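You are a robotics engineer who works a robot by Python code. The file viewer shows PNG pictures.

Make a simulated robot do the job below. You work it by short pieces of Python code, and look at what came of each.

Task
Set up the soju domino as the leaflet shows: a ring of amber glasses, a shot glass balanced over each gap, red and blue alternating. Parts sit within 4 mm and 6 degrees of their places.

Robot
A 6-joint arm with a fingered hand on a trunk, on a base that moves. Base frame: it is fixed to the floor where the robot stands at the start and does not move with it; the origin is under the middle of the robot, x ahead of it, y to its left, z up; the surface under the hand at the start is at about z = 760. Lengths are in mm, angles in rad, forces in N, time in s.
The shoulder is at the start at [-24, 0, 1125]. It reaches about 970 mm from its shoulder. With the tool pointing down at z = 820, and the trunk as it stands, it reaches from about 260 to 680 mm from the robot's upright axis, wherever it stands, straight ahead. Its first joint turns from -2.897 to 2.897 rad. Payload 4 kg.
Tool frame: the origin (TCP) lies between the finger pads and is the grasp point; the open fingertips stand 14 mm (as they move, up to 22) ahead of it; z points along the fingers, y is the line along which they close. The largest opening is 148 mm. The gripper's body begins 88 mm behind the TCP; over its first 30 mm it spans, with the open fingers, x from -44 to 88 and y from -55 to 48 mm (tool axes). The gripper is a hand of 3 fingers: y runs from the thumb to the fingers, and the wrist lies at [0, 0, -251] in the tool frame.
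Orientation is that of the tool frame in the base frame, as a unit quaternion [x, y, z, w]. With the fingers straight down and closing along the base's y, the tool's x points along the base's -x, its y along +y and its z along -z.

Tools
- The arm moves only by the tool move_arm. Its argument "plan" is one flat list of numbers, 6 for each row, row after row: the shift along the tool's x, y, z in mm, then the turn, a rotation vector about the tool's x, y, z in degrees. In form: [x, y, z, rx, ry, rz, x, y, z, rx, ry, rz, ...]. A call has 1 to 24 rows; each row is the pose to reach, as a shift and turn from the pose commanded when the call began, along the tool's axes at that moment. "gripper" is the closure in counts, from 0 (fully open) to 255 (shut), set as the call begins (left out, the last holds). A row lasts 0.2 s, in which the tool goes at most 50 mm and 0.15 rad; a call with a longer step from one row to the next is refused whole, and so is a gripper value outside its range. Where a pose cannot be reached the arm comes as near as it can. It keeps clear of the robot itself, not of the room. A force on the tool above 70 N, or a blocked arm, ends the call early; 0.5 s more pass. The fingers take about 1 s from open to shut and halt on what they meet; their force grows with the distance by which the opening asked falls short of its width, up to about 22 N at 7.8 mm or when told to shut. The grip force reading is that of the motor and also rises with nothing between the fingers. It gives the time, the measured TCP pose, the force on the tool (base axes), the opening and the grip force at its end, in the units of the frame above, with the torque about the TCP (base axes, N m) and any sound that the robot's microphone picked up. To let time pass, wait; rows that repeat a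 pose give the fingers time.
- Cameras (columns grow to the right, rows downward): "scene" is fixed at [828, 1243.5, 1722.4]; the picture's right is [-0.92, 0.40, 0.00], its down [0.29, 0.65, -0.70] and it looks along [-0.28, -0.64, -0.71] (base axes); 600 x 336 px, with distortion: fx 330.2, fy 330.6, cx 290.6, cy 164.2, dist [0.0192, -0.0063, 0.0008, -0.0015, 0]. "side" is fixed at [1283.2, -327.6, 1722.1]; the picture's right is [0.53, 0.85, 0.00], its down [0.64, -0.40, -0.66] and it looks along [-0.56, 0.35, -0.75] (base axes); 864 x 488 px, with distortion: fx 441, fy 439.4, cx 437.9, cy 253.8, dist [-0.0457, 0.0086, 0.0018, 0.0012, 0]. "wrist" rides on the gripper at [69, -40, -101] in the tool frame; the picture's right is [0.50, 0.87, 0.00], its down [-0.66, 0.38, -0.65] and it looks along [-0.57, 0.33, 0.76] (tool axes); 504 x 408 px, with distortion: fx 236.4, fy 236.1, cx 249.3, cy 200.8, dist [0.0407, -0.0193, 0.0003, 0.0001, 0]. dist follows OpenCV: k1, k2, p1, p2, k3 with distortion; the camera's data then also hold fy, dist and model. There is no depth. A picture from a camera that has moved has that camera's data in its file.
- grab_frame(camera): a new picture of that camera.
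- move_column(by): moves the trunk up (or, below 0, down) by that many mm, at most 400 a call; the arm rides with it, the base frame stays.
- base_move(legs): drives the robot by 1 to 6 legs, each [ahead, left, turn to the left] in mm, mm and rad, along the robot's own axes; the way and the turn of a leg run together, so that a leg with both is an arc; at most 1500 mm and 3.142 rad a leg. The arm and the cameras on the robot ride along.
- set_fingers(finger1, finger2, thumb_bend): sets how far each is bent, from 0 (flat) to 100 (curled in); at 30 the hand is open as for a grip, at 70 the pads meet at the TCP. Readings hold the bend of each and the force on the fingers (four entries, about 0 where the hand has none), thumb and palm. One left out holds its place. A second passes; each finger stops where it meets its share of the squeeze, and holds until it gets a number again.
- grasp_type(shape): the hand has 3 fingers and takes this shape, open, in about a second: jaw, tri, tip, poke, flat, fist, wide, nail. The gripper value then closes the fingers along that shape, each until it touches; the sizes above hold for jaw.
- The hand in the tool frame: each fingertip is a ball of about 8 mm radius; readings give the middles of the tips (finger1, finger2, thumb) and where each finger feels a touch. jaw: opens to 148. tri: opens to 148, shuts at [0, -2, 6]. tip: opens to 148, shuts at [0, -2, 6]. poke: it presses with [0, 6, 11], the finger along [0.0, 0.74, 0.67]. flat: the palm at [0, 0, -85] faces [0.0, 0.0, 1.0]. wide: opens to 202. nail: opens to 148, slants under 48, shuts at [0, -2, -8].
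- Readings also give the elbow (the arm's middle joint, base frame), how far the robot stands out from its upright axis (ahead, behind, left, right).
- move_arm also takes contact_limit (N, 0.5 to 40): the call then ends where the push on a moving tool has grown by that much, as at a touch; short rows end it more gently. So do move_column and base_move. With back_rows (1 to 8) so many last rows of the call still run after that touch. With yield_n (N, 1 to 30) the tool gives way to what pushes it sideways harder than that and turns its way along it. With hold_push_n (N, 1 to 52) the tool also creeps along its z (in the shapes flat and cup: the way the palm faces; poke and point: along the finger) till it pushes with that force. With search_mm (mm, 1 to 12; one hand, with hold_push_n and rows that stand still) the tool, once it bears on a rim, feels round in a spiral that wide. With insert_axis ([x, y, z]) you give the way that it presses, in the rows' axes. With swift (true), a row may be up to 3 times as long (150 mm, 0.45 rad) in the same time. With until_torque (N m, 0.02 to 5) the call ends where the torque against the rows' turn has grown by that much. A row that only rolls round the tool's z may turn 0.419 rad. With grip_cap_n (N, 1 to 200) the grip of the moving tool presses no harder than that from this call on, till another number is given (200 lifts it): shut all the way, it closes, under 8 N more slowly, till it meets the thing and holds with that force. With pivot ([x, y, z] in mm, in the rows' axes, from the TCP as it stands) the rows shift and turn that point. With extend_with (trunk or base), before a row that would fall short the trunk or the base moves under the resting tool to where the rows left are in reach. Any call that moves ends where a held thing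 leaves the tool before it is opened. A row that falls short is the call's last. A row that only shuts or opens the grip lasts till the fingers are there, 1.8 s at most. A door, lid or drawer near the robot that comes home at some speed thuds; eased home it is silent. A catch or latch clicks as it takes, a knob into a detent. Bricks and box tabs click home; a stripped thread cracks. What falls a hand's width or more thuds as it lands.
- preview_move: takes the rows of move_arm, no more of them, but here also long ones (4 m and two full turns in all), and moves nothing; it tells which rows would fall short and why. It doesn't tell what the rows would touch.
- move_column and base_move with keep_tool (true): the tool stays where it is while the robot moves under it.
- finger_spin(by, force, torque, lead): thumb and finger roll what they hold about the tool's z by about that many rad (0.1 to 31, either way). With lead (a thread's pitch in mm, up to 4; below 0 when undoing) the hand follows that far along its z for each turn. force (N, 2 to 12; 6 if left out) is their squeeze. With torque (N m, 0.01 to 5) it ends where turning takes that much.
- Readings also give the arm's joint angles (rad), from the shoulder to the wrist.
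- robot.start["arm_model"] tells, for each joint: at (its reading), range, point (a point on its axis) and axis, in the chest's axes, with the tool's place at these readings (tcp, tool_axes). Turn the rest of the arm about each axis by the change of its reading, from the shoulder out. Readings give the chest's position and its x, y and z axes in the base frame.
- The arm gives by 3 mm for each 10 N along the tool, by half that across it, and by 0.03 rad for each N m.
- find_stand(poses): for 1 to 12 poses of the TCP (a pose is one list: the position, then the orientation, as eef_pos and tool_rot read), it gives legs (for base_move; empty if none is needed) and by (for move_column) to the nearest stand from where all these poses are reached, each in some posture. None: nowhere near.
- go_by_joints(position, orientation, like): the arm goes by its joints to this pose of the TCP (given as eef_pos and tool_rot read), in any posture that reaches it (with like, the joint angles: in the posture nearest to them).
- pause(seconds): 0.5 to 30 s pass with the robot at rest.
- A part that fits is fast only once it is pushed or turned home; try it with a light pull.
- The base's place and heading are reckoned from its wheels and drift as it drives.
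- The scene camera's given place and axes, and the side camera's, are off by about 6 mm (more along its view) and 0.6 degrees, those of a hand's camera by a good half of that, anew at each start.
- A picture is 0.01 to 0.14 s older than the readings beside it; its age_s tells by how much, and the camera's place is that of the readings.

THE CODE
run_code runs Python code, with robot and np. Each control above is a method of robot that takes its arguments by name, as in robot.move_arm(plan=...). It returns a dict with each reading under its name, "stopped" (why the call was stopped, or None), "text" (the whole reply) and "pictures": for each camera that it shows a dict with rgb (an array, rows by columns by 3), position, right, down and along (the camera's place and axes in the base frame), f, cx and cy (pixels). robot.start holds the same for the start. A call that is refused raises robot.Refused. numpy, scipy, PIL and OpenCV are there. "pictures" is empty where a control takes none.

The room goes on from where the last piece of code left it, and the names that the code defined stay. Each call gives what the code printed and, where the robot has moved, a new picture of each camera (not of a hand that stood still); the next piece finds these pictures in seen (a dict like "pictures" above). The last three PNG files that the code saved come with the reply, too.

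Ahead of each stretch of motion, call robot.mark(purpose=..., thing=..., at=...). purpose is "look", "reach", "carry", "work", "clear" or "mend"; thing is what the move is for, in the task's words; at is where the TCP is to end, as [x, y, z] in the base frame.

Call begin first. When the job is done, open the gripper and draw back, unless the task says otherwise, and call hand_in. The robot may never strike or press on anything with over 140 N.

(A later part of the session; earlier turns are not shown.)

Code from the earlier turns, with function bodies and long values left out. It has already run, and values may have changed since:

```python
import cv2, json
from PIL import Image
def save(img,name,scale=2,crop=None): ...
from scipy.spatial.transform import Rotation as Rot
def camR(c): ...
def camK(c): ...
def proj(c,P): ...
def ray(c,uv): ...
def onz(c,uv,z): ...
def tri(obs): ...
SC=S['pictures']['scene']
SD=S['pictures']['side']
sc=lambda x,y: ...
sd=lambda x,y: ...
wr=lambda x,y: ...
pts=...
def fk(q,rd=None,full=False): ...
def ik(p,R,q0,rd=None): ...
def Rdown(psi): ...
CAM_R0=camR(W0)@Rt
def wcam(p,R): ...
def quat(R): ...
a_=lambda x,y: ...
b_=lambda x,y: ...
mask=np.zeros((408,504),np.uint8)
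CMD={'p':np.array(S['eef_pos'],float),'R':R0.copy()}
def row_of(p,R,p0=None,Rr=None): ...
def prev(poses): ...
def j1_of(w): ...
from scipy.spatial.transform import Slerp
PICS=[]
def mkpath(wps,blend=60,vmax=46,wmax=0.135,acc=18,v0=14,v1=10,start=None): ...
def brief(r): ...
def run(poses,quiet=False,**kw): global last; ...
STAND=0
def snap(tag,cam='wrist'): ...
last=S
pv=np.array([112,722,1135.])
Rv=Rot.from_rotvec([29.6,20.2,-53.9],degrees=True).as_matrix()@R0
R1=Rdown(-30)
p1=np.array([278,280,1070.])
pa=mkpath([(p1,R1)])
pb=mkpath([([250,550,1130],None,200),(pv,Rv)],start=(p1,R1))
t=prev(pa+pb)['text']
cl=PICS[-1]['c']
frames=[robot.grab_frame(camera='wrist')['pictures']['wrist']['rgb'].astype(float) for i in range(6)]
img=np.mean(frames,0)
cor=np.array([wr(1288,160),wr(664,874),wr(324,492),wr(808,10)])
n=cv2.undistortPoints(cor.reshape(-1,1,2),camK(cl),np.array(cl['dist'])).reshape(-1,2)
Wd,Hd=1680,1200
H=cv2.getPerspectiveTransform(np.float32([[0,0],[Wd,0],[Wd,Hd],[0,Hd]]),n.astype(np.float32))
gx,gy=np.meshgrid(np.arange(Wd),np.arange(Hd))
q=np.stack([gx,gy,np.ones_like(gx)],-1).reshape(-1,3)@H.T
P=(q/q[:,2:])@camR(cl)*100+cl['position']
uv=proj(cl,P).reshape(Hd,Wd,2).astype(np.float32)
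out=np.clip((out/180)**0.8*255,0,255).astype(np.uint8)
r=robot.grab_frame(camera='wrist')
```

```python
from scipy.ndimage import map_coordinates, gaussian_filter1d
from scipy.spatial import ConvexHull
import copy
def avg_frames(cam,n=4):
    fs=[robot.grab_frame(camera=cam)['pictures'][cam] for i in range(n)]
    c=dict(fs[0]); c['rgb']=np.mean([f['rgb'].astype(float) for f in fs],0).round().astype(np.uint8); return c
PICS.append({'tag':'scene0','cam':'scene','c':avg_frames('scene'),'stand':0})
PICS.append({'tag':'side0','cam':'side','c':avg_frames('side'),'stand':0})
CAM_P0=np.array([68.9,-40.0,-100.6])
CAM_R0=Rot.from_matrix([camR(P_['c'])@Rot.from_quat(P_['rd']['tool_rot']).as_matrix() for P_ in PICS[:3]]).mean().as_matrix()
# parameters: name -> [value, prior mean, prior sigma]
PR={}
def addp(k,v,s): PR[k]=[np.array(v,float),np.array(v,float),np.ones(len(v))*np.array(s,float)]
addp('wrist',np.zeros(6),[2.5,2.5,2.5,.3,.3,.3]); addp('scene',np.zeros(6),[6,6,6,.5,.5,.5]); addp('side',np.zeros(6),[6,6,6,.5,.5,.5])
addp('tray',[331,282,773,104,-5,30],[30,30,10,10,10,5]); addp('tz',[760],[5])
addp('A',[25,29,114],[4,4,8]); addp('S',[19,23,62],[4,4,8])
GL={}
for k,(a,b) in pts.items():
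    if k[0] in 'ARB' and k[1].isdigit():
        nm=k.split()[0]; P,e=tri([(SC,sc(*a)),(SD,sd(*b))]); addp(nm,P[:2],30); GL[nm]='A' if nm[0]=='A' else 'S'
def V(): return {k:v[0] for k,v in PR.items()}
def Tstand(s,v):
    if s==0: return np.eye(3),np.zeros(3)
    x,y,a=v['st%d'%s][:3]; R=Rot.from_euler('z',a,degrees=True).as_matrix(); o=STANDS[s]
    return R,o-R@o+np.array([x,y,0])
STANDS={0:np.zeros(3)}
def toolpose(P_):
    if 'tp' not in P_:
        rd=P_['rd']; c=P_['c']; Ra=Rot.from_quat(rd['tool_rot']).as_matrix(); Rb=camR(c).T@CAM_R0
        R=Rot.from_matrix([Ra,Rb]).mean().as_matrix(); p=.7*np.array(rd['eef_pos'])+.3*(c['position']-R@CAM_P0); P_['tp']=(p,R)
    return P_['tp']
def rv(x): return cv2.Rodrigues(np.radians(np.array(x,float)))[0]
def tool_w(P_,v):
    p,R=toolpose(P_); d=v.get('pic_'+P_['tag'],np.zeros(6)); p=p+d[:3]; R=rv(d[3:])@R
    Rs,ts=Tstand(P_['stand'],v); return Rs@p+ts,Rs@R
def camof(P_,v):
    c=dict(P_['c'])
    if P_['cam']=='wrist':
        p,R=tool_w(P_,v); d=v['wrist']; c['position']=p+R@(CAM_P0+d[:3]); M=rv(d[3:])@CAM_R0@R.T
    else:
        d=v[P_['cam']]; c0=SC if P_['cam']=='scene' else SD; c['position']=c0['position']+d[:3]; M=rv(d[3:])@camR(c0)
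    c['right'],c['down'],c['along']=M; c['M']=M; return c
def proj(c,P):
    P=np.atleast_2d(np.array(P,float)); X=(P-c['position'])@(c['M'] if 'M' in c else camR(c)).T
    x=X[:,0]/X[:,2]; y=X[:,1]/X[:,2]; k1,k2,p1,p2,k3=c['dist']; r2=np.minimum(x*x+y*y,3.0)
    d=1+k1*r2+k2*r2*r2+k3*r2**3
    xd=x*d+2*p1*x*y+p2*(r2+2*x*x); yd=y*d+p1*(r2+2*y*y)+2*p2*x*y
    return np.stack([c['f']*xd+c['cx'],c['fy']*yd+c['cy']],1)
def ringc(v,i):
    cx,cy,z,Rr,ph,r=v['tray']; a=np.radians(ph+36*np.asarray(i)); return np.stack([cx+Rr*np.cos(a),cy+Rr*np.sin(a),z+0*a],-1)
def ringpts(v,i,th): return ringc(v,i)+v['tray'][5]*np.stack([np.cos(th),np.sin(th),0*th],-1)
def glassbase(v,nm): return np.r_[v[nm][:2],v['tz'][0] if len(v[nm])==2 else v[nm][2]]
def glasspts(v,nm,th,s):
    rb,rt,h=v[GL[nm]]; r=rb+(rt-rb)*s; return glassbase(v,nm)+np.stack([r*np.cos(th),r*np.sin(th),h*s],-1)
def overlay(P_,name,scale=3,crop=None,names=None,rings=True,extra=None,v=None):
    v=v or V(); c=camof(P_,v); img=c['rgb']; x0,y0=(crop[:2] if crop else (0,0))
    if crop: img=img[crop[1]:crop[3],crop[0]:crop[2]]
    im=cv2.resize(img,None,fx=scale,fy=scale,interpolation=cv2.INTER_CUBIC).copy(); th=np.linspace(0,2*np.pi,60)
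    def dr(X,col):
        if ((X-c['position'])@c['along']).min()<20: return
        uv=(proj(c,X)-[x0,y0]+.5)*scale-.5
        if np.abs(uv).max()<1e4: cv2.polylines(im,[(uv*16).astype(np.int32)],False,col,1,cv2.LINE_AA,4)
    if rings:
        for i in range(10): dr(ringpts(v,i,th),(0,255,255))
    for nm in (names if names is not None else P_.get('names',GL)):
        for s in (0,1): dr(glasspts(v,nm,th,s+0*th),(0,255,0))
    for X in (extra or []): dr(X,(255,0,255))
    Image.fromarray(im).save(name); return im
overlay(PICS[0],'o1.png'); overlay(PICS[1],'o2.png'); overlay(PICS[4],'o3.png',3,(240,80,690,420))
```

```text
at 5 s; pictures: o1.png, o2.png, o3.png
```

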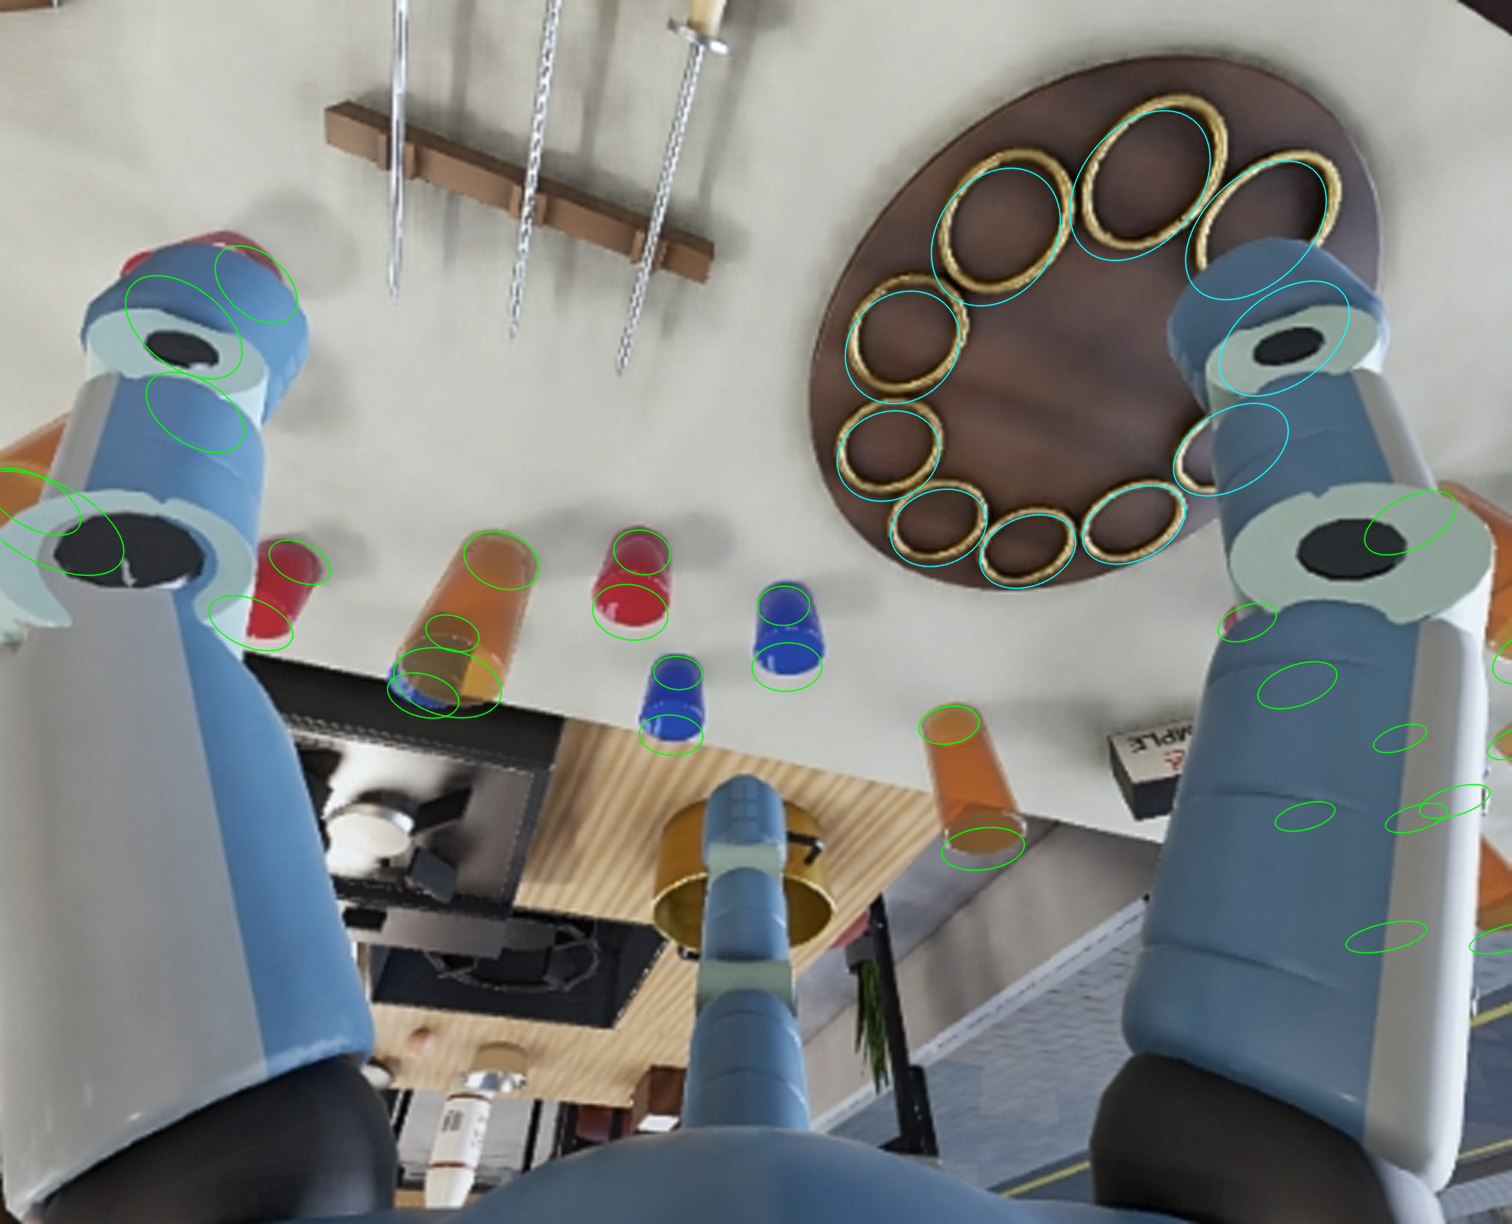

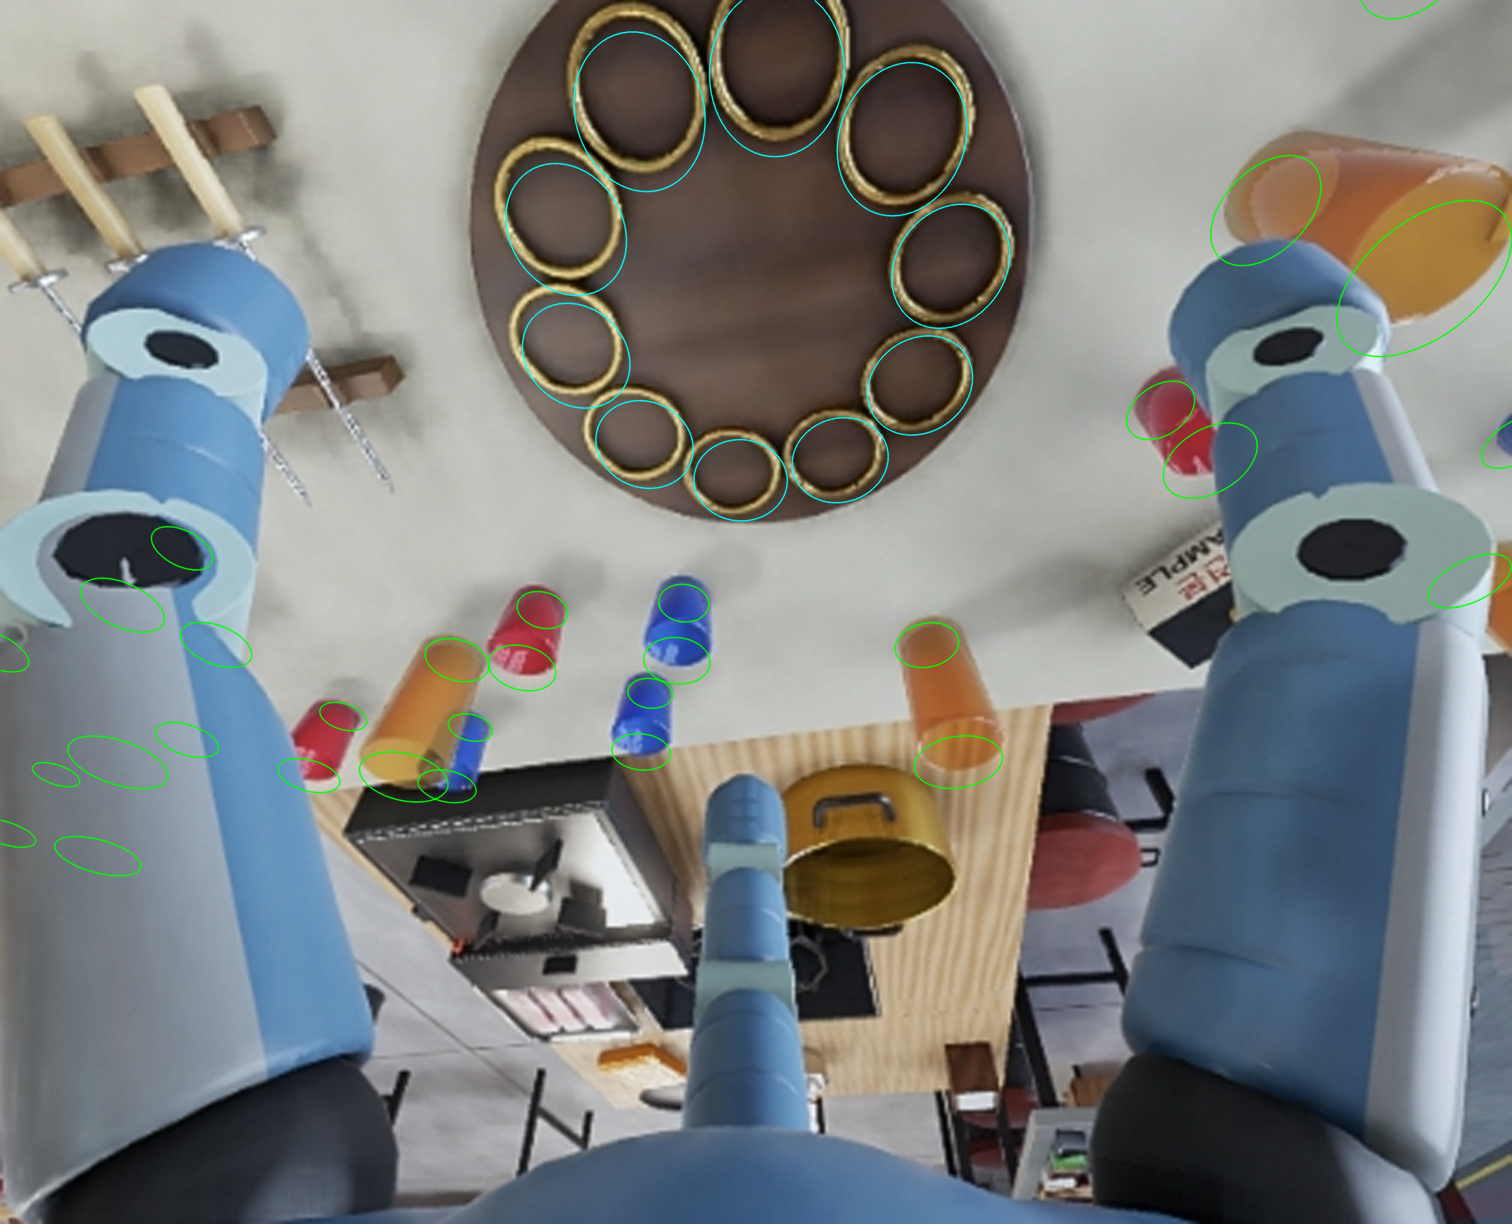

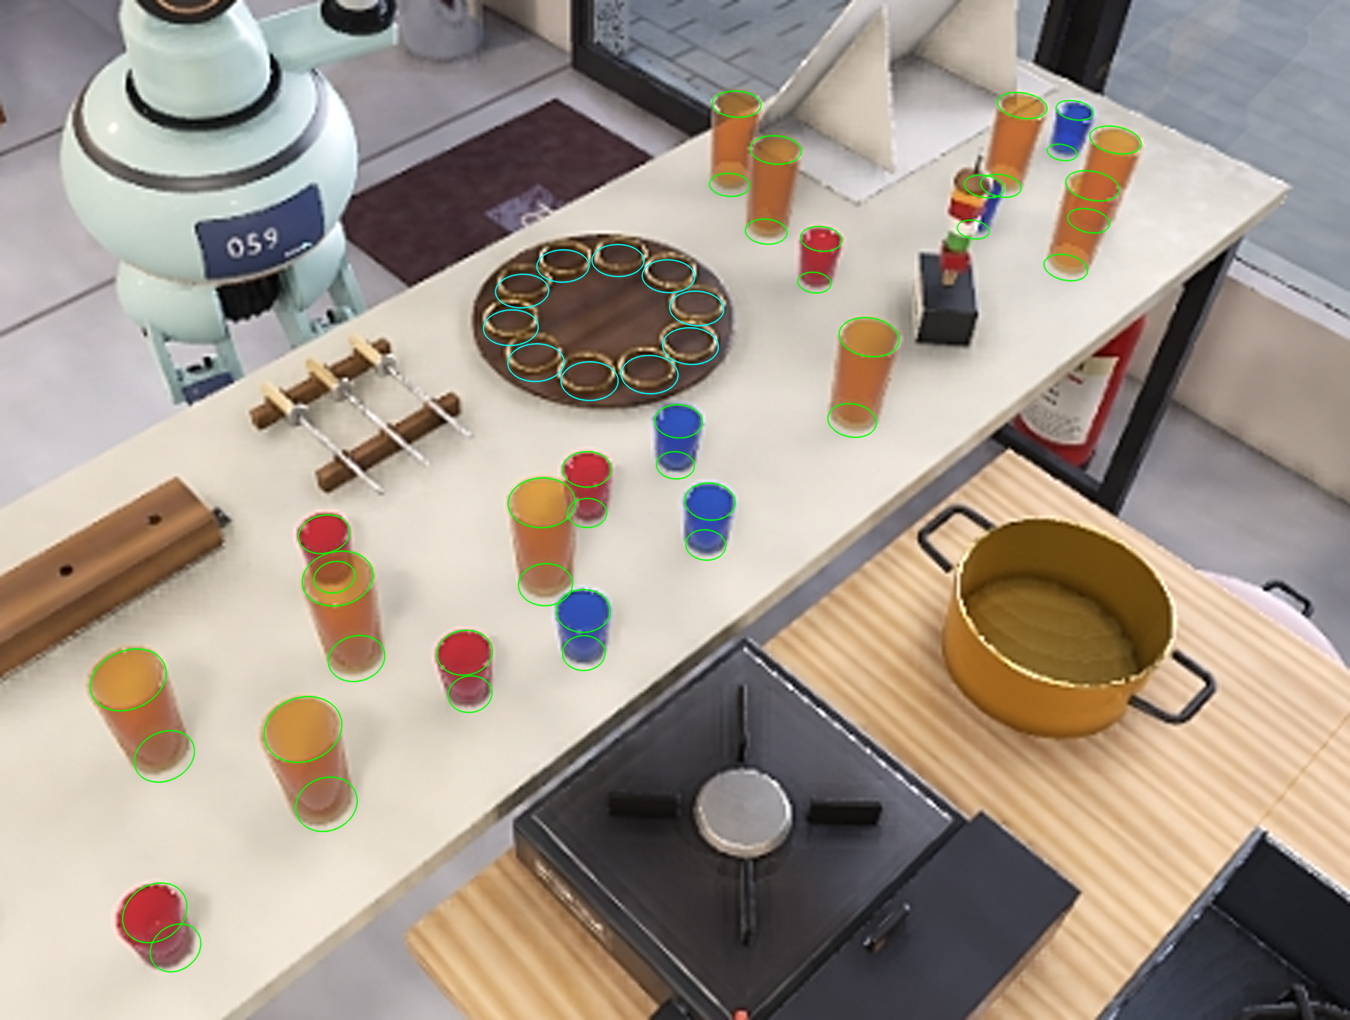

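```python
def samp(img,uv): return map_coordinates(img,[uv[...,1],uv[...,0]],order=1,mode='nearest')
def silhouette(c,fn,n=90,step=2.0):
    th=np.linspace(0,2*np.pi,n,endpoint=False); TH=np.r_[th,th]; SS=np.r_[0*th,0*th+1]
    X=fn(TH,SS)
    if ((X-c['position'])@c['along']).min()<15: return None
    uv=proj(c,X)
    if uv[:,0].max()<0 or uv[:,1].max()<0 or uv[:,0].min()>c['rgb'].shape[1] or uv[:,1].min()>c['rgb'].shape[0]: return None
    if (np.linalg.norm((X-c['position']),axis=1)/((X-c['position'])@c['along'])).max()>1.95: return None
    hv=ConvexHull(uv).vertices; cl_=np.r_[hv,hv[0]]; t=np.unwrap(TH[cl_]); s=SS[cl_]
    L=np.r_[0,np.cumsum(np.linalg.norm(np.diff(uv[cl_],axis=0),axis=1))]; q=np.arange(0,L[-1],step)
    t_=np.interp(q,L,t); s_=np.interp(q,L,s); U=proj(c,fn(t_,s_))
    T=np.roll(U,-1,0)-np.roll(U,1,0); N=np.c_[T[:,1],-T[:,0]]; N/=np.linalg.norm(N,axis=1)[:,None]+1e-9
    N*=np.sign(((U-U.mean(0))*N).sum(1))[:,None]
    return t_,s_,U,N,uv[hv]
def inside_ok(P_,U,m=2):
    h,w=P_['c']['rgb'].shape[:2]; ok=(U[:,0]>m)&(U[:,0]<w-1-m)&(U[:,1]>m)&(U[:,1]<h-1-m)
    mk=P_.get('mask',mask if P_['cam']=='wrist' else None)
    if mk is not None: ok&=samp(cv2.dilate(mk,np.ones((5,5),np.uint8)).astype(float),U)<.01
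    return ok
def match_glass(P_,v,nm,win,others):
    c=camof(P_,v); sl=silhouette(c,lambda t,s:glasspts(v,nm,t,s),step=P_.get('step',2.0))
    if sl is None: return None
    t,s,U,N,hull=sl; img=c['rgb'].astype(float); ch=img[...,0] if nm[0]=='B' else img[...,2]
    d=np.arange(-win-2.5,win+2.51,.25); Q=U[:,None]+N[:,None]*d[None,:,None]; pr=samp(ch,Q)
    g=gaussian_filter1d(pr,2.5,axis=1,order=1); g[:,:10]=-9; g[:,-10:]=-9; j=g.argmax(1); ii=np.arange(len(j))
    a,b,c_=g[ii,j-1],g[ii,j],g[ii,j+1]; off=d[j]+.25*np.clip(.5*(a-c_)/(a-2*b+c_-1e-9),-.5,.5); E=U+N*off[:,None]
    col=lambda k:np.stack([samp(img[...,q],E+N*k) for q in range(3)],1)
    ci,co=col(-2.2),col(2.5); sat=lambda x:(x.max(1)-x.min(1))/(x.max(1)+1)
    ok=inside_ok(P_,E)&(b>2)&(j>10)&(j<len(d)-11)&(sat(co)<.2)&(co.min(1)>85)&(sat(ci)>.25)
    ok&=(ci[:,2]>ci[:,0]*1.3) if nm[0]=='B' else (ci[:,0]>ci[:,2]*1.25)
    for o,hl in others.items():
        if o!=nm: ok&=np.array([cv2.pointPolygonTest(hl,(float(e[0]),float(e[1])),True)<-2.5 for e in E])
    if ok.sum()<5: return None
    return ('g',nm,t[ok],s[ok],E[ok],N[ok])
def match_rings(P_,v,win,others):
    c=camof(P_,v); n=36 if P_['cam']=='wrist' else 20; th=np.tile(np.linspace(0,2*np.pi,n,endpoint=False),10); I=np.repeat(np.arange(10),n)
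    X=ringpts(v,I,th); dep=(X-c['position'])@c['along']
    k=(dep>30)&(np.linalg.norm(X-c['position'],axis=1)<1.9*dep); th,I,X,dep=th[k],I[k],X[k],dep[k]
    if len(th)<5: return None
    U=proj(c,X); T=proj(c,ringpts(v,I,th+.01))-U; N=np.c_[T[:,1],-T[:,0]]; N/=np.linalg.norm(N,axis=1)[:,None]
    img=c['rgb'].astype(float); ch=(img[...,0]+img[...,1])/2-.5*img[...,2]; hw=np.maximum(2.2*c['f']/dep,.7)
    d=np.arange(-win,win+.01,.2); ker=np.linspace(-2,2,21); wk=np.where(np.abs(ker)<=1,1/11,-1/10)
    Q=U[:,None,None]+N[:,None,None]*(d[None,:,None]+hw[:,None,None]*ker[None,None,:])[...,None]
    g=gaussian_filter1d(samp(ch,Q)@wk,1.5,axis=1); j=g.argmax(1); E=U+N*d[j][:,None]
    ok=inside_ok(P_,E,4)&(g.max(1)>10)&(j>0)&(j<len(d)-1)
    for dd in (-1,1): ok&=np.linalg.norm(X-ringc(v,I+dd),axis=1)>v['tray'][5]+(9 if P_['cam']=='wrist' else 12)
    for o,hl in others.items(): ok&=np.array([cv2.pointPolygonTest(hl,(float(e[0]),float(e[1])),True)<-4 for e in E])
    if ok.sum()<5: return None
    return ('r',None,I[ok],th[ok],E[ok],N[ok])
def match(P_,win,v=None):
    v=v or V(); c=camof(P_,v); oth={}
    if 'names' not in P_: P_['names']=list(ONTABLE)
    for nm in P_['names']:
        sl=silhouette(c,lambda t,s:glasspts(v,nm,t,s))
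        if sl is not None: oth[nm]=sl[4].astype(np.float32)
    M=[match_glass(P_,v,nm,win,oth) for nm in oth]
    if P_.get('rings',True): M.append(match_rings(P_,v,win,oth))
    P_['M']=[m for m in M if m is not None]
    if P_['cam']=='wrist' and 'pic_'+P_['tag'] not in PR: addp('pic_'+P_['tag'],np.zeros(6),[.6,.6,.6,.07,.07,.07])
def pic_res(P_,v,raw=False):
    c=camof(P_,v); out=[]
    for kind,nm,a,b,E,N in P_['M']:
        X=glasspts(v,nm,a,b) if kind=='g' else ringpts(v,a,b)
        r=((E-proj(c,X))*N).sum(1)
        if kind=='g': r=r-v['bias_'+P_['cam']][0]
        out.append(r if raw else r/(1.0*max(1,np.sqrt(len(r)/40.)) if kind=='g' else .9))
    return out if raw else (np.concatenate(out) if out else np.zeros(0))
for cm in ('wrist','scene','side'): addp('bias_'+cm,[0],[.25])
ONTABLE=list(GL); EXTRA=[]
def deps(P_):
    d={'pic_'+P_['tag'],P_['cam'],'bias_'+P_['cam'],'st%d'%P_['stand']}
    for kind,nm,*_ in P_['M']: d|={'tray'} if kind=='r' else {nm,GL[nm],'tz'}
    return d
def solve(pics,free=None,iters=4):
    global COV
    blocks=[((lambda v,P_=P_:pic_res(P_,v)),deps(P_),True) for P_ in pics if P_.get('M')]+[(f,d,False) for f,d in EXTRA]
    used=set().union(*[b[1] for b in blocks]); keys=[k for k in PR if k in used and (free is None or k in free)]
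    off=np.r_[0,np.cumsum([len(PR[k][0]) for k in keys])]; n=off[-1]
    for it in range(iters):
        v=V(); w=np.concatenate([1/PR[k][2] for k in keys]); Hs=np.diag(w*w); g=w*w*np.concatenate([PR[k][0]-PR[k][1] for k in keys])
        for f,dp,rob in blocks:
            idx=[];J=[]
            if not any(k in dp for k in keys): continue
            r=f(v)
            for a,k in enumerate(keys):
                if k in dp:
                    for j in range(len(v[k])):
                        v2=dict(v); v2[k]=v[k].copy(); v2[k][j]+=1e-3; J.append((f(v2)-r)/1e-3); idx.append(off[a]+j)
            J=np.array(J).T; wt=1/(1+(r/.7)**2) if rob else np.ones(len(r))
            Hs[np.ix_(idx,idx)]+=J.T@(J*wt[:,None]); g[idx]+=J.T@(wt*r)
        dx=-np.linalg.solve(Hs,g)
        for a,k in enumerate(keys): PR[k][0]=PR[k][0]+dx[off[a]:off[a+1]]
    C=np.sqrt(np.diag(np.linalg.inv(Hs))); COV={k:C[off[a]:off[a+1]] for a,k in enumerate(keys)}
def show(keys):
    for k in keys: print(k,np.round(PR[k][0],2).tolist(),'+-',np.round(COV.get(k,[]),2).tolist())
def stats(pics):
    for P_ in pics:
        if P_.get('M'): print(P_['tag'],' '.join('%s:%d/%.2f'%(m[1] or 'rings',len(r),np.median(np.abs(r))) for m,r in zip(P_['M'],pic_res(P_,V(),True))))
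import time
t0=time.time()
PR['tray'][0][:]=[326,282,775,105,-5,30]; PR['S'][0][2]=56; PR['A'][0][2]=110
for win in (6,5,3,2,2):
    for P_ in PICS: match(P_,win if P_['cam']=='wrist' else max(2,win*.6))
    solve(PICS,iters=3)
print(time.time()-t0); stats(PICS); show(PR)
overlay(PICS[0],'o1.png'); overlay(PICS[2],'o2.png'); overlay(PICS[4],'o3.png',3,(240,80,690,420))
```

```text
16.638158798217773
start A1:60/0.22 A2:13/0.11 A7:54/0.18 A8:10/0.04 R2:49/0.14 R3:26/0.12 R4:15/0.13 B3:46/0.14 B4:34/0.14 rings:244/0.19
tray1 A1:45/0.14 A2:69/0.13 A7:46/0.10 R1:28/0.12 R2:42/0.11 R3:20/0.11 B1:6/0.13 B3:44/0.10 B4:32/0.12 B5:12/0.09 rings:292/0.20
leaflet A1:39/0.21 A2:65/0.27 A3:31/0.14 A4:45/0.18 A5:40/0.22 R1:38/0.19
scene0 A1:40/0.16 A2:40/0.12 A3:40/0.20 A4:45/0.16 A5:46/0.13 A6:46/0.18 A7:29/0.15 A8:20/0.11 A9:32/0.13 A10:17/0.15 R1:25/0.10 R2:21/0.13 R3:17/0.08 R4:21/0.11 R5:18/0.20 B1:29/0.16 B2:33/0.23 B3:22/0.11 B4:24/0.12 B5:18/0.13 rings:138/0.20
side0 A1:51/0.17 A2:35/0.19 A3:28/0.11 A4:28/0.20 A5:18/0.13 A6:37/0.26 A7:41/0.14 A8:42/0.12 A9:59/0.13 A10:59/0.13 R1:28/0.12 R2:25/0.17 R3:36/0.14 R4:18/0.13 R5:41/0.14 B1:7/0.09 B2:21/0.13 B3:30/0.08 B4:34/0.19 B5:32/0.13 rings:138/0.19
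wrist [-0.44, 1.74, 1.26, 0.49, -0.29, -0.32] +- [1.59, 1.66, 1.72, 0.08, 0.09, 0.1]
scene [1.47, 2.16, 1.34, 0.22, -0.26, 0.26] +- [3.0, 2.62, 3.26, 0.13, 0.12, 0.11]
side [3.25, -0.56, -0.44, -0.02, 0.02, 0.24] +- [3.13, 2.83, 2.99, 0.1, 0.11, 0.1]
tray [327.29, 283.77, 778.82, 103.47, -6.69, 28.08] +- [1.46, 1.3, 2.27, 0.3, 0.12, 0.1]
tz [762.92] +- [2.3]
A [25.3, 29.57, 104.16] +- [0.28, 0.3, 0.57]
S [20.11, 23.7, 51.54] +- [0.31, 0.3, 0.56]
A1 [590.44, 425.48] +- [1.25, 1.08]
A2 [279.88, 546.01] +- [1.48, 1.32]
A3 [176.66, 566.53] +- [1.66, 1.48]
A4 [521.58, 807.03] +- [1.44, 1.52]
A5 [470.52, 899.38] +- [1.56, 1.72]
A6 [358.48, 857.13] +- [1.63, 1.77]
A7 [609.05, 42.62] +- [1.51, 1.49]
A8 [593.52, -145.31] +- [1.79, 1.9]
A9 [712.84, -231.64] +- [1.9, 2.09]
A10 [597.52, -328.91] +- [2.07, 2.35]
R1 [388.53, 534.22] +- [1.37, 1.24]
R2 [554.21, 122.2] +- [1.43, 1.38]
R3 [680.27, -77.69] +- [1.69, 1.74]
R4 [494.68, -122.77] +- [1.73, 1.93]
R5 [765.54, -383.57] +- [2.13, 2.48]
B1 [406.53, 762.88] +- [1.57, 1.65]
B2 [345.46, 981.15] +- [1.83, 2.03]
B3 [544.94, 232.31] +- [1.35, 1.23]
B4 [648.89, 196.07] +- [1.4, 1.24]
B5 [695.19, 30.85] +- [1.64, 1.58]
bias_wrist [-0.27] +- [0.12]
bias_scene [-0.15] +- [0.07]
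bias_side [-0.2] +- [0.09]
pic_start [-0.18, 0.17, 0.0, 0.01, 0.03, -0.03] +- [0.53, 0.55, 0.46, 0.06, 0.06, 0.05]
pic_tray1 [0.35, -0.12, -0.31, -0.01, -0.01, 0.02] +- [0.48, 0.51, 0.47, 0.06, 0.06, 0.05]
pic_leaflet [-0.19, -0.09, 0.23, -0.01, -0.03, -0.02] +- [0.57, 0.57, 0.55, 0.06, 0.06, 0.06]
at 5 s; pictures: o1.png, o2.png, o3.png
```

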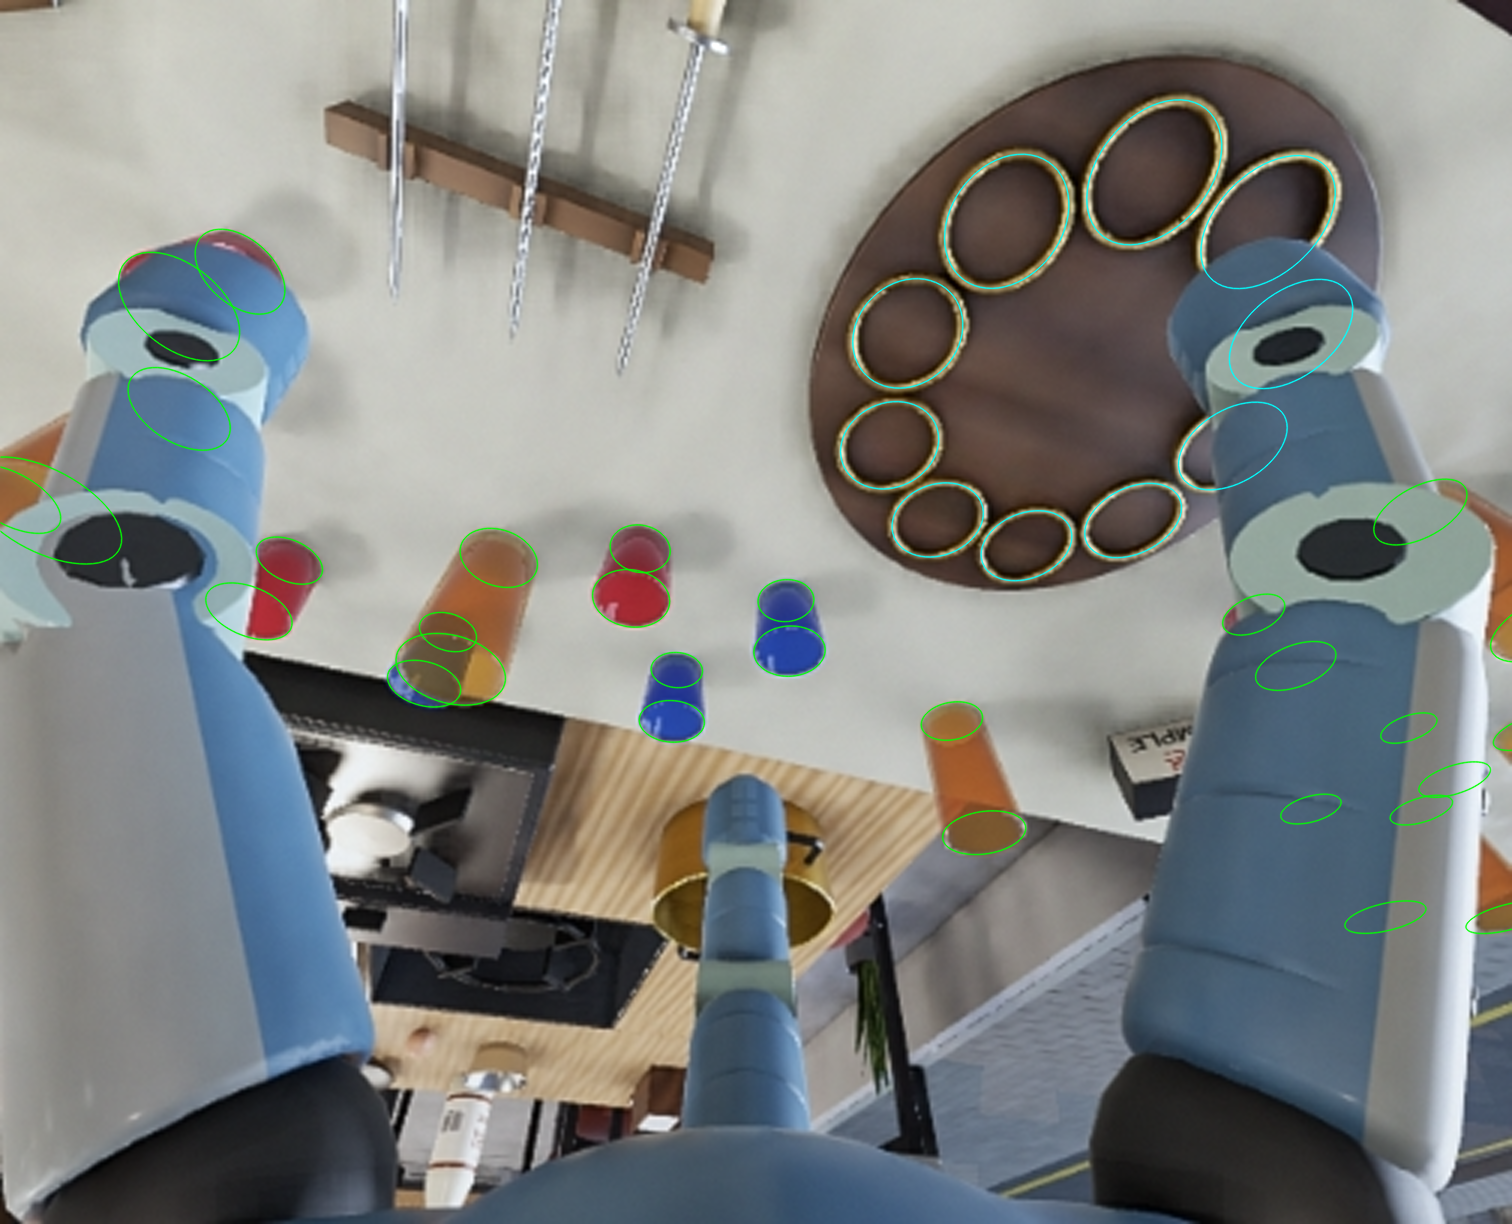

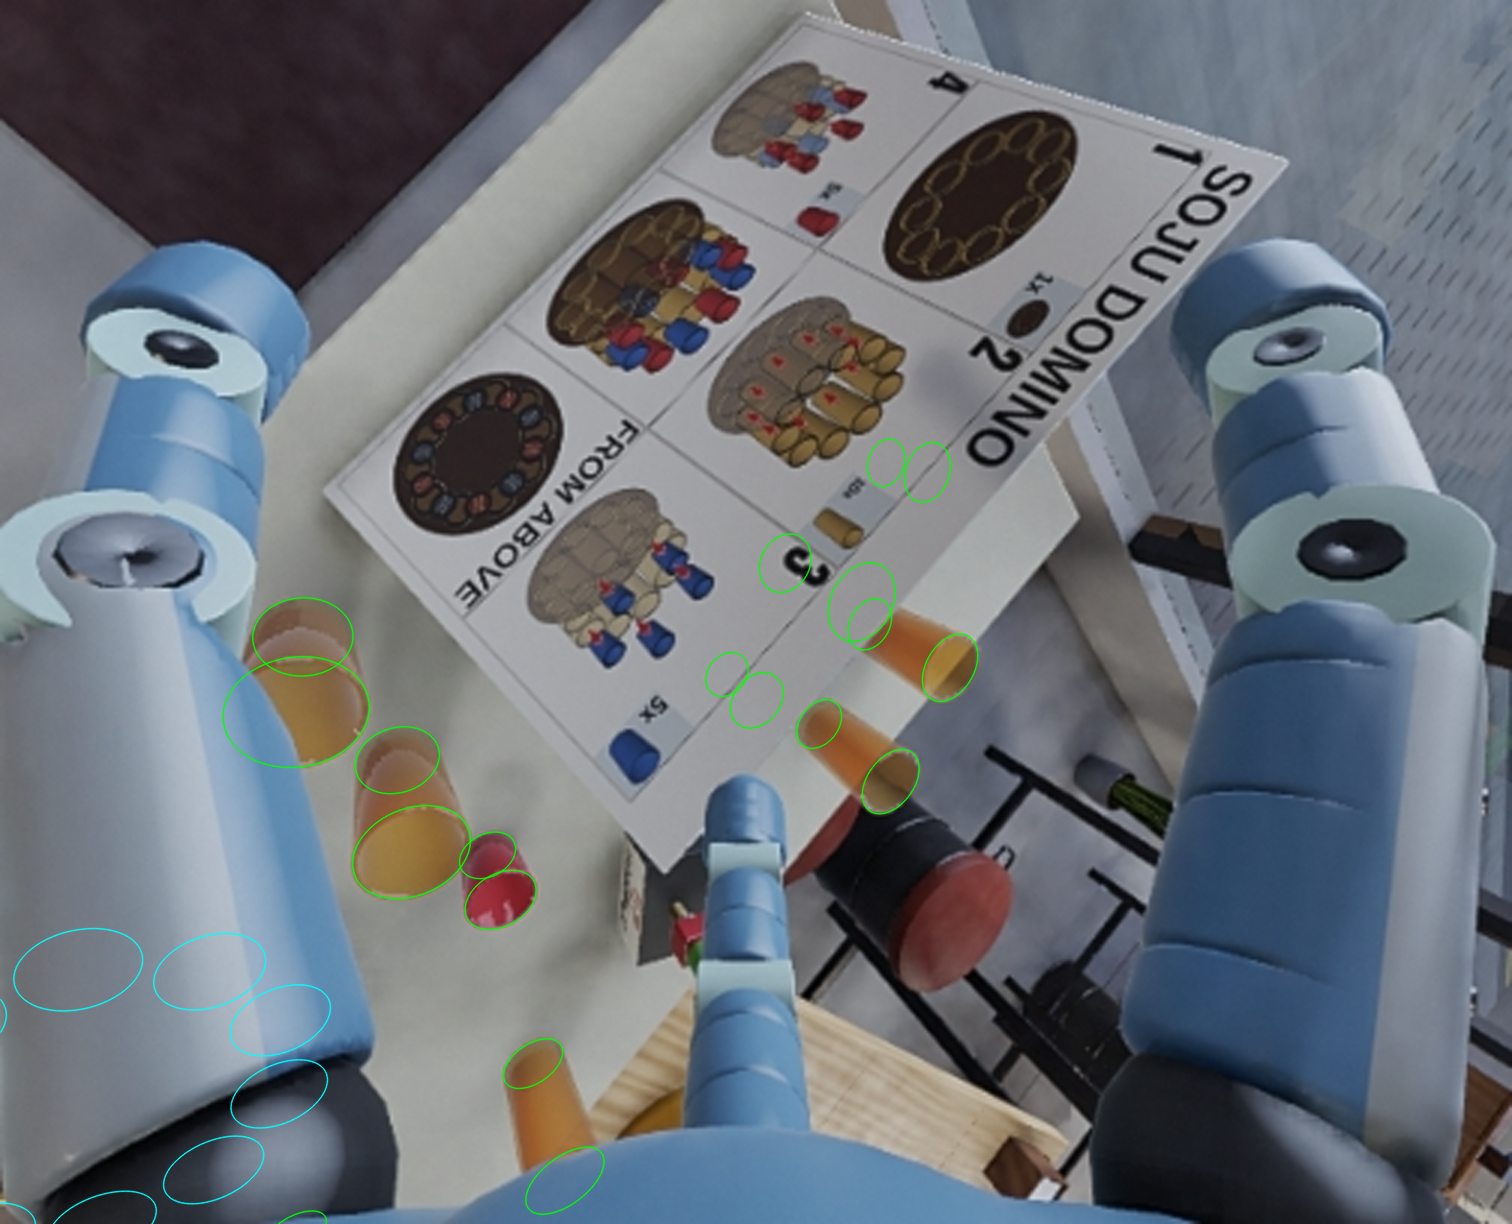

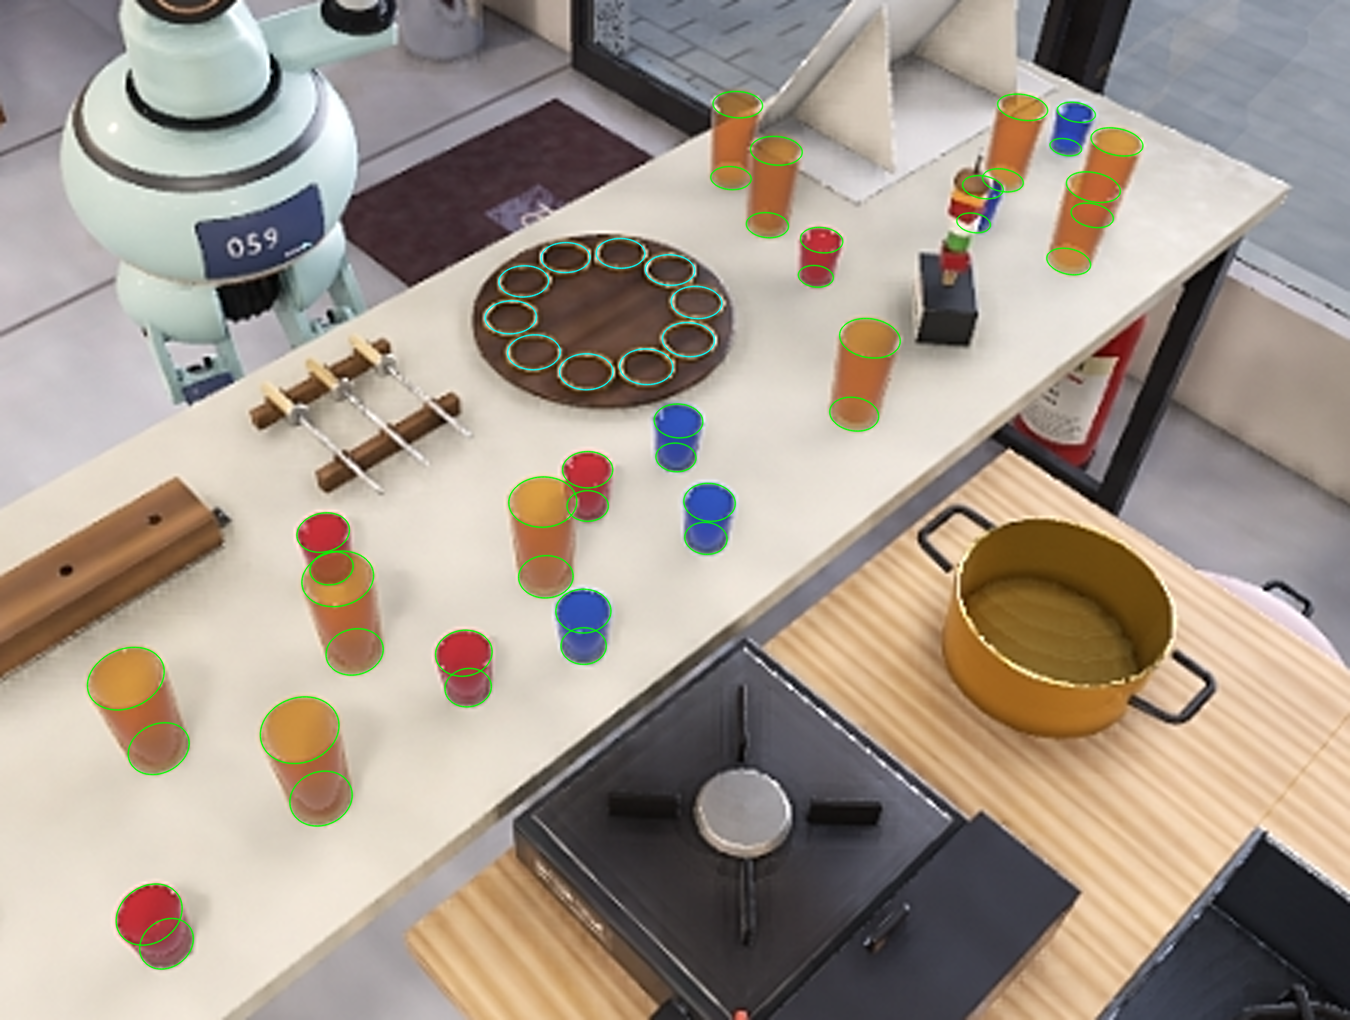

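```python
from scipy.spatial import cKDTree
v=V()
def w2o(p,R=None):
    Rs,ts=Tstand(STAND,V()); q=Rs.T@(np.array(p,float)-ts); return q if R is None else (q,Rs.T@R)
def o2w(p,R=None):
    Rs,ts=Tstand(STAND,V()); q=Rs@np.array(p,float)+ts; return q if R is None else (q,Rs@R)
def T2(a,b): return tri([(camof(PICS[3],v),sc(*a)),(camof(PICS[4],v),sd(*b))])[0]
SK=T2((506,452),(980,298)); LT_R=T2((752,381),(862,140)); LT_L=T2((1122,680),(1085,37)); LB_R=T2((685,550),(858,351)); LB_L=T2((973,840),(1055,240))
cw=camof(PICS[2],v); LF_R=onz(cw,wr(324,492),764)[0]; LF_L=onz(cw,wr(808,10),764)[0]
print(SK,LT_R,LT_L,LF_R,LF_L,LB_R,LB_L)
cs=camof(PICS[4],v)
print('near edge',[onz(cs,sd(*u),763)[0] for u in [(0,660),(350,470),(700,287)]])
def quadpts(a,b,c,d,st=10):
    n=int(np.linalg.norm(b-a)/st)+2; m=int(np.linalg.norm(d-a)/st)+2
    return np.array([(a*(1-s)+b*s)*(1-t)+(d*(1-s)+c*s)*t for s in np.linspace(0,1,n) for t in np.linspace(0,1,m)])
def cyl(x,y,r,z0,z1,st=8):
    th=np.linspace(0,2*np.pi,int(2*np.pi*r/st)+3,endpoint=False)
    o=[np.c_[x+r*np.cos(th),y+r*np.sin(th),z+0*th] for z in np.linspace(z0,z1,int((z1-z0)/st)+2)]
    o+=[np.c_[x+q*np.cos(th),y+q*np.sin(th),z1+0*th] for q in np.arange(0,r,st)]; return np.vstack(o)
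FIX=[quadpts(LT_R,LT_L,LF_L,LF_R),cyl(SK[0],SK[1],22,800,SK[2]+3),cyl(SK[0],SK[1],58,763,815)]
for f in (.2,.8):
    a=LF_R+(LF_L-LF_R)*f; b=LB_R+(LB_L-LB_R)*f; t=a+(LT_R+(LT_L-LT_R)*f-a)*.8; FIX.append(quadpts(a,b,t,t))
rack=[onz(cs,sd(*u),795)[0] for u in [(245,545),(375,480),(475,580),(345,650)]]; FIX.append(quadpts(*rack)); print(rack)
blk=[onz(cs,sd(*u),805)[0] for u in [(180,628),(228,675),(-60,830),(-100,770)]]; FIX.append(quadpts(*blk)); print(blk)
FIX=np.vstack(FIX); PLACED=[]
def cloud(skip=()):
    v=V(); o=[FIX]; th=np.linspace(0,2*np.pi,48,endpoint=False)
    for nm in ONTABLE+PLACED:
        if nm in skip: continue
        for s in np.linspace(0,1,18 if GL[nm]=='A' else 10): o.append(glasspts(v,nm,th,s+0*th))
        b=glassbase(v,nm); o.append(cyl(b[0],b[1],v[GL[nm]][1]-6,b[2]+v[GL[nm]][2]-1,b[2]+v[GL[nm]][2]))
    return cKDTree(np.vstack(o))
DEPTH={'A':16.,'S':12.}   # TCP below the rim
def handmodel(w,held=None):
    o=[]
    for a in np.radians([30,150,270]):
        e=np.array([np.cos(a),np.sin(a),0]); rt=w/2+8
        for z,r,q in [(6,rt,9),(-4,rt,9.5),(-14,rt+1,11),(-26,rt+1,11),(-38,rt+1,12),(-50,(rt*2+36)/3,13),(-62,(rt+36)/2+2,13),(-75,38,14)]: o.append([*(e*r+[0,0,z]),q])
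    for a in np.radians(np.arange(0,360,30)):
        for z in (-103,-120,-140): o.append([38*np.cos(a),38*np.sin(a),z,17])
    o+=[[72,-42,-108,28],[0,0,-170,45],[0,0,-205,55],[0,0,-251,75]]
    if held:
        rb,rt,h=V()[held]
        for s in np.linspace(0,1,12):
            for a in np.radians(np.arange(0,360,15)): r=rb+(rt-rb)*s; o.append([r*np.cos(a),r*np.sin(a),h*(1-s)-DEPTH[held],0])
    return np.array(o)
def clearance(poses,w,held=None,skip=(),sub=3,start=None):
    T=cloud(skip); Hm=handmodel(w,held); out=[]; prevp=start or (CMD['p'],CMD['R'])
    for p,R in poses:
        d=[]
        for f in np.arange(1,sub+1)/sub:
            pw,Rw=o2w(prevp[0]*(1-f)+p*f,Slerp([0,1],Rot.from_matrix([prevp[1],R]))([f])[0].as_matrix())
            d.append((T.query(Hm[:,:3]@Rw.T+pw)[0]-Hm[:,3]).min())
        out.append(min(d)); prevp=(p,R)
    return np.array(out)
def grasp_z(nm): v=V(); return v['tz'][0]+v[GL[nm]][2]-DEPTH[GL[nm]]
psi=-24.7
g=np.r_[v['A3'],grasp_z('A3')]; hov=g+[0,0,62]
pa=mkpath([(g+[-5,0,215],Rdown(psi),110),(hov,Rdown(psi))])
print(len(pa),clearance(pa,110)); print(prev(pa+[(g,Rdown(psi))])['text'])
for i in range(10):
    c=ringc(v,i); ps=((v['tray'][4]+36*i+30+60)%120)-60
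    print(i,c,round(ps,1),prev([(np.r_[c[:2],990],Rdown(ps)),(np.r_[c[:2],863],Rdown(ps))])['text'].split('\n')[0][:100])
```

```text
[517.1 610.6 977.4] [ 259.7  660.3 1022.8] [ 195.1 1072.9 1026. ] [116.3 633.8 764. ] [  45.4 1054.3  764. ] [301.6 668.4 765.9] [ 230.4 1078.2  759.1]
near edge [array([ 255.7, -369.6,  763. ]), array([177.6,  43.7, 763. ]), array([ 81.2, 586.6, 763. ])]
[array([ 265.4, -109.8,  795. ]), array([243.9,  47.1, 795. ]), array([434.4,  65.5, 795. ]), array([452.1, -84. , 795. ])]
[array([ 351.8, -208.7,  805. ]), array([ 432.4, -191.7,  805. ]), array([ 467. , -464.5,  805. ]), array([ 383.7, -479. ,  805. ])]
11 [107.3  98.1  87.3  77.8  71.5  67.8  66.3  66.7  70.8  51.7  35.2]
every row is in reach
fingertips at the last pose, as now bent (base frame): [[129.0, 634.0, 845.0], [258.0, 574.0, 845.0], [142.0, 492.0, 845.0]]
0 [430.  271.7 778.8] 23.3 every row is in reach
1 [417.5 334.4 778.8] 59.3 every row is in reach
2 [370.5 377.8 778.8] -24.7 every row is in reach
3 [307.  385.2 778.8] 11.3 every row is in reach
4 [251.2 353.9 778.8] 47.3 every row is in reach
5 [224.5 295.8 778.8] -36.7 would fall short: row 1, 2 (row 1: the arm would meet the robot's body; short by 197.0 mm and 0.297 
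6 [237.1 233.1 778.8] -0.7 would fall short: row 1, 2 (row 1: the arm would meet the robot's body; short by 274.0 mm and 0.576 
7 [284.1 189.8 778.8] 35.3 every row is in reach
8 [347.6 182.3 778.8] -48.7 every row is in reach
9 [403.3 213.6 778.8] -12.7 every row is in reach
at 5 s; pictures: scene, wrist, side
```

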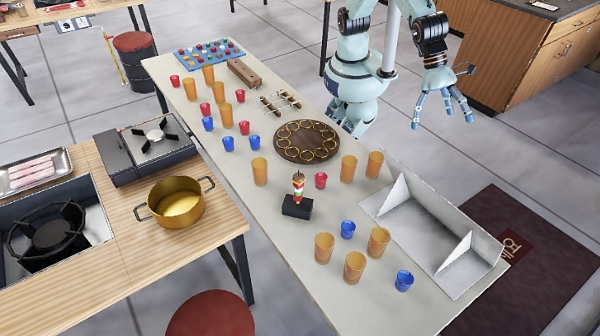

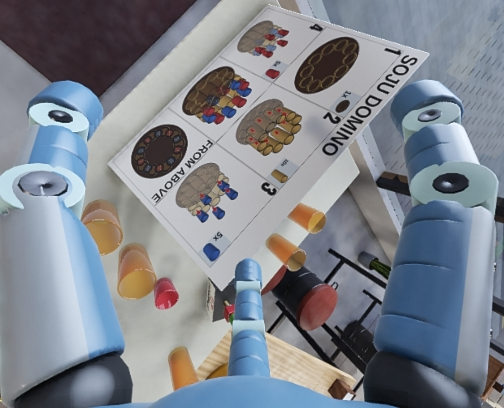

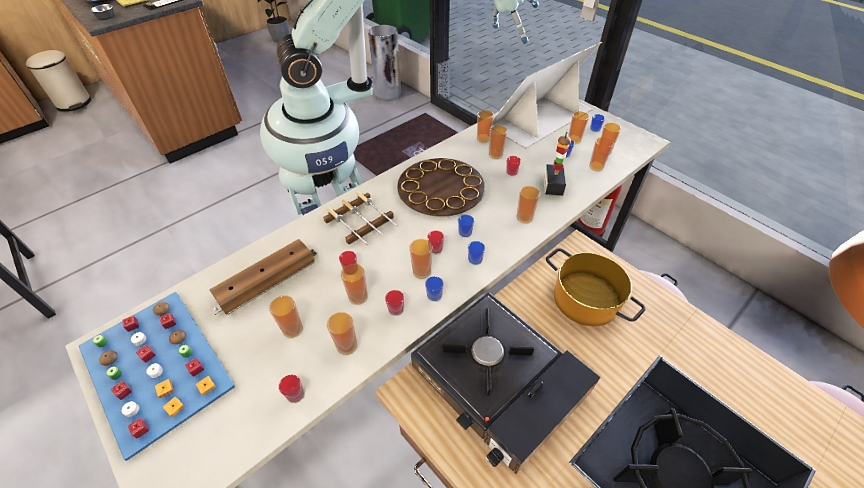

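```python
robot.mark(purpose='reach',thing='amber glass',at=g.tolist())
r=run(pa,gripper=112); print(r['fingertips'],r['bend'])
c=snap('A3hov'); P_=PICS[-1]; P_['names']=list(ONTABLE); overlay(P_,'o1.png')
```

```text
t=7.3 pos=[176.7 567.7 913.9] F=[ 1.1 -0.3  0. ] w=82.8 gf=0.1 stop=None err [0.  1.2 0.8] rot err [0.16, 0.2, -0.01]
[[42.8, 24.7, 6.9], [-42.1, 25.6, 5.8], [0.4, -50.4, 5.6]] [48.0, 48.0, 47.0]
at 7 s; pictures: scene, wrist, side, o1.png
```

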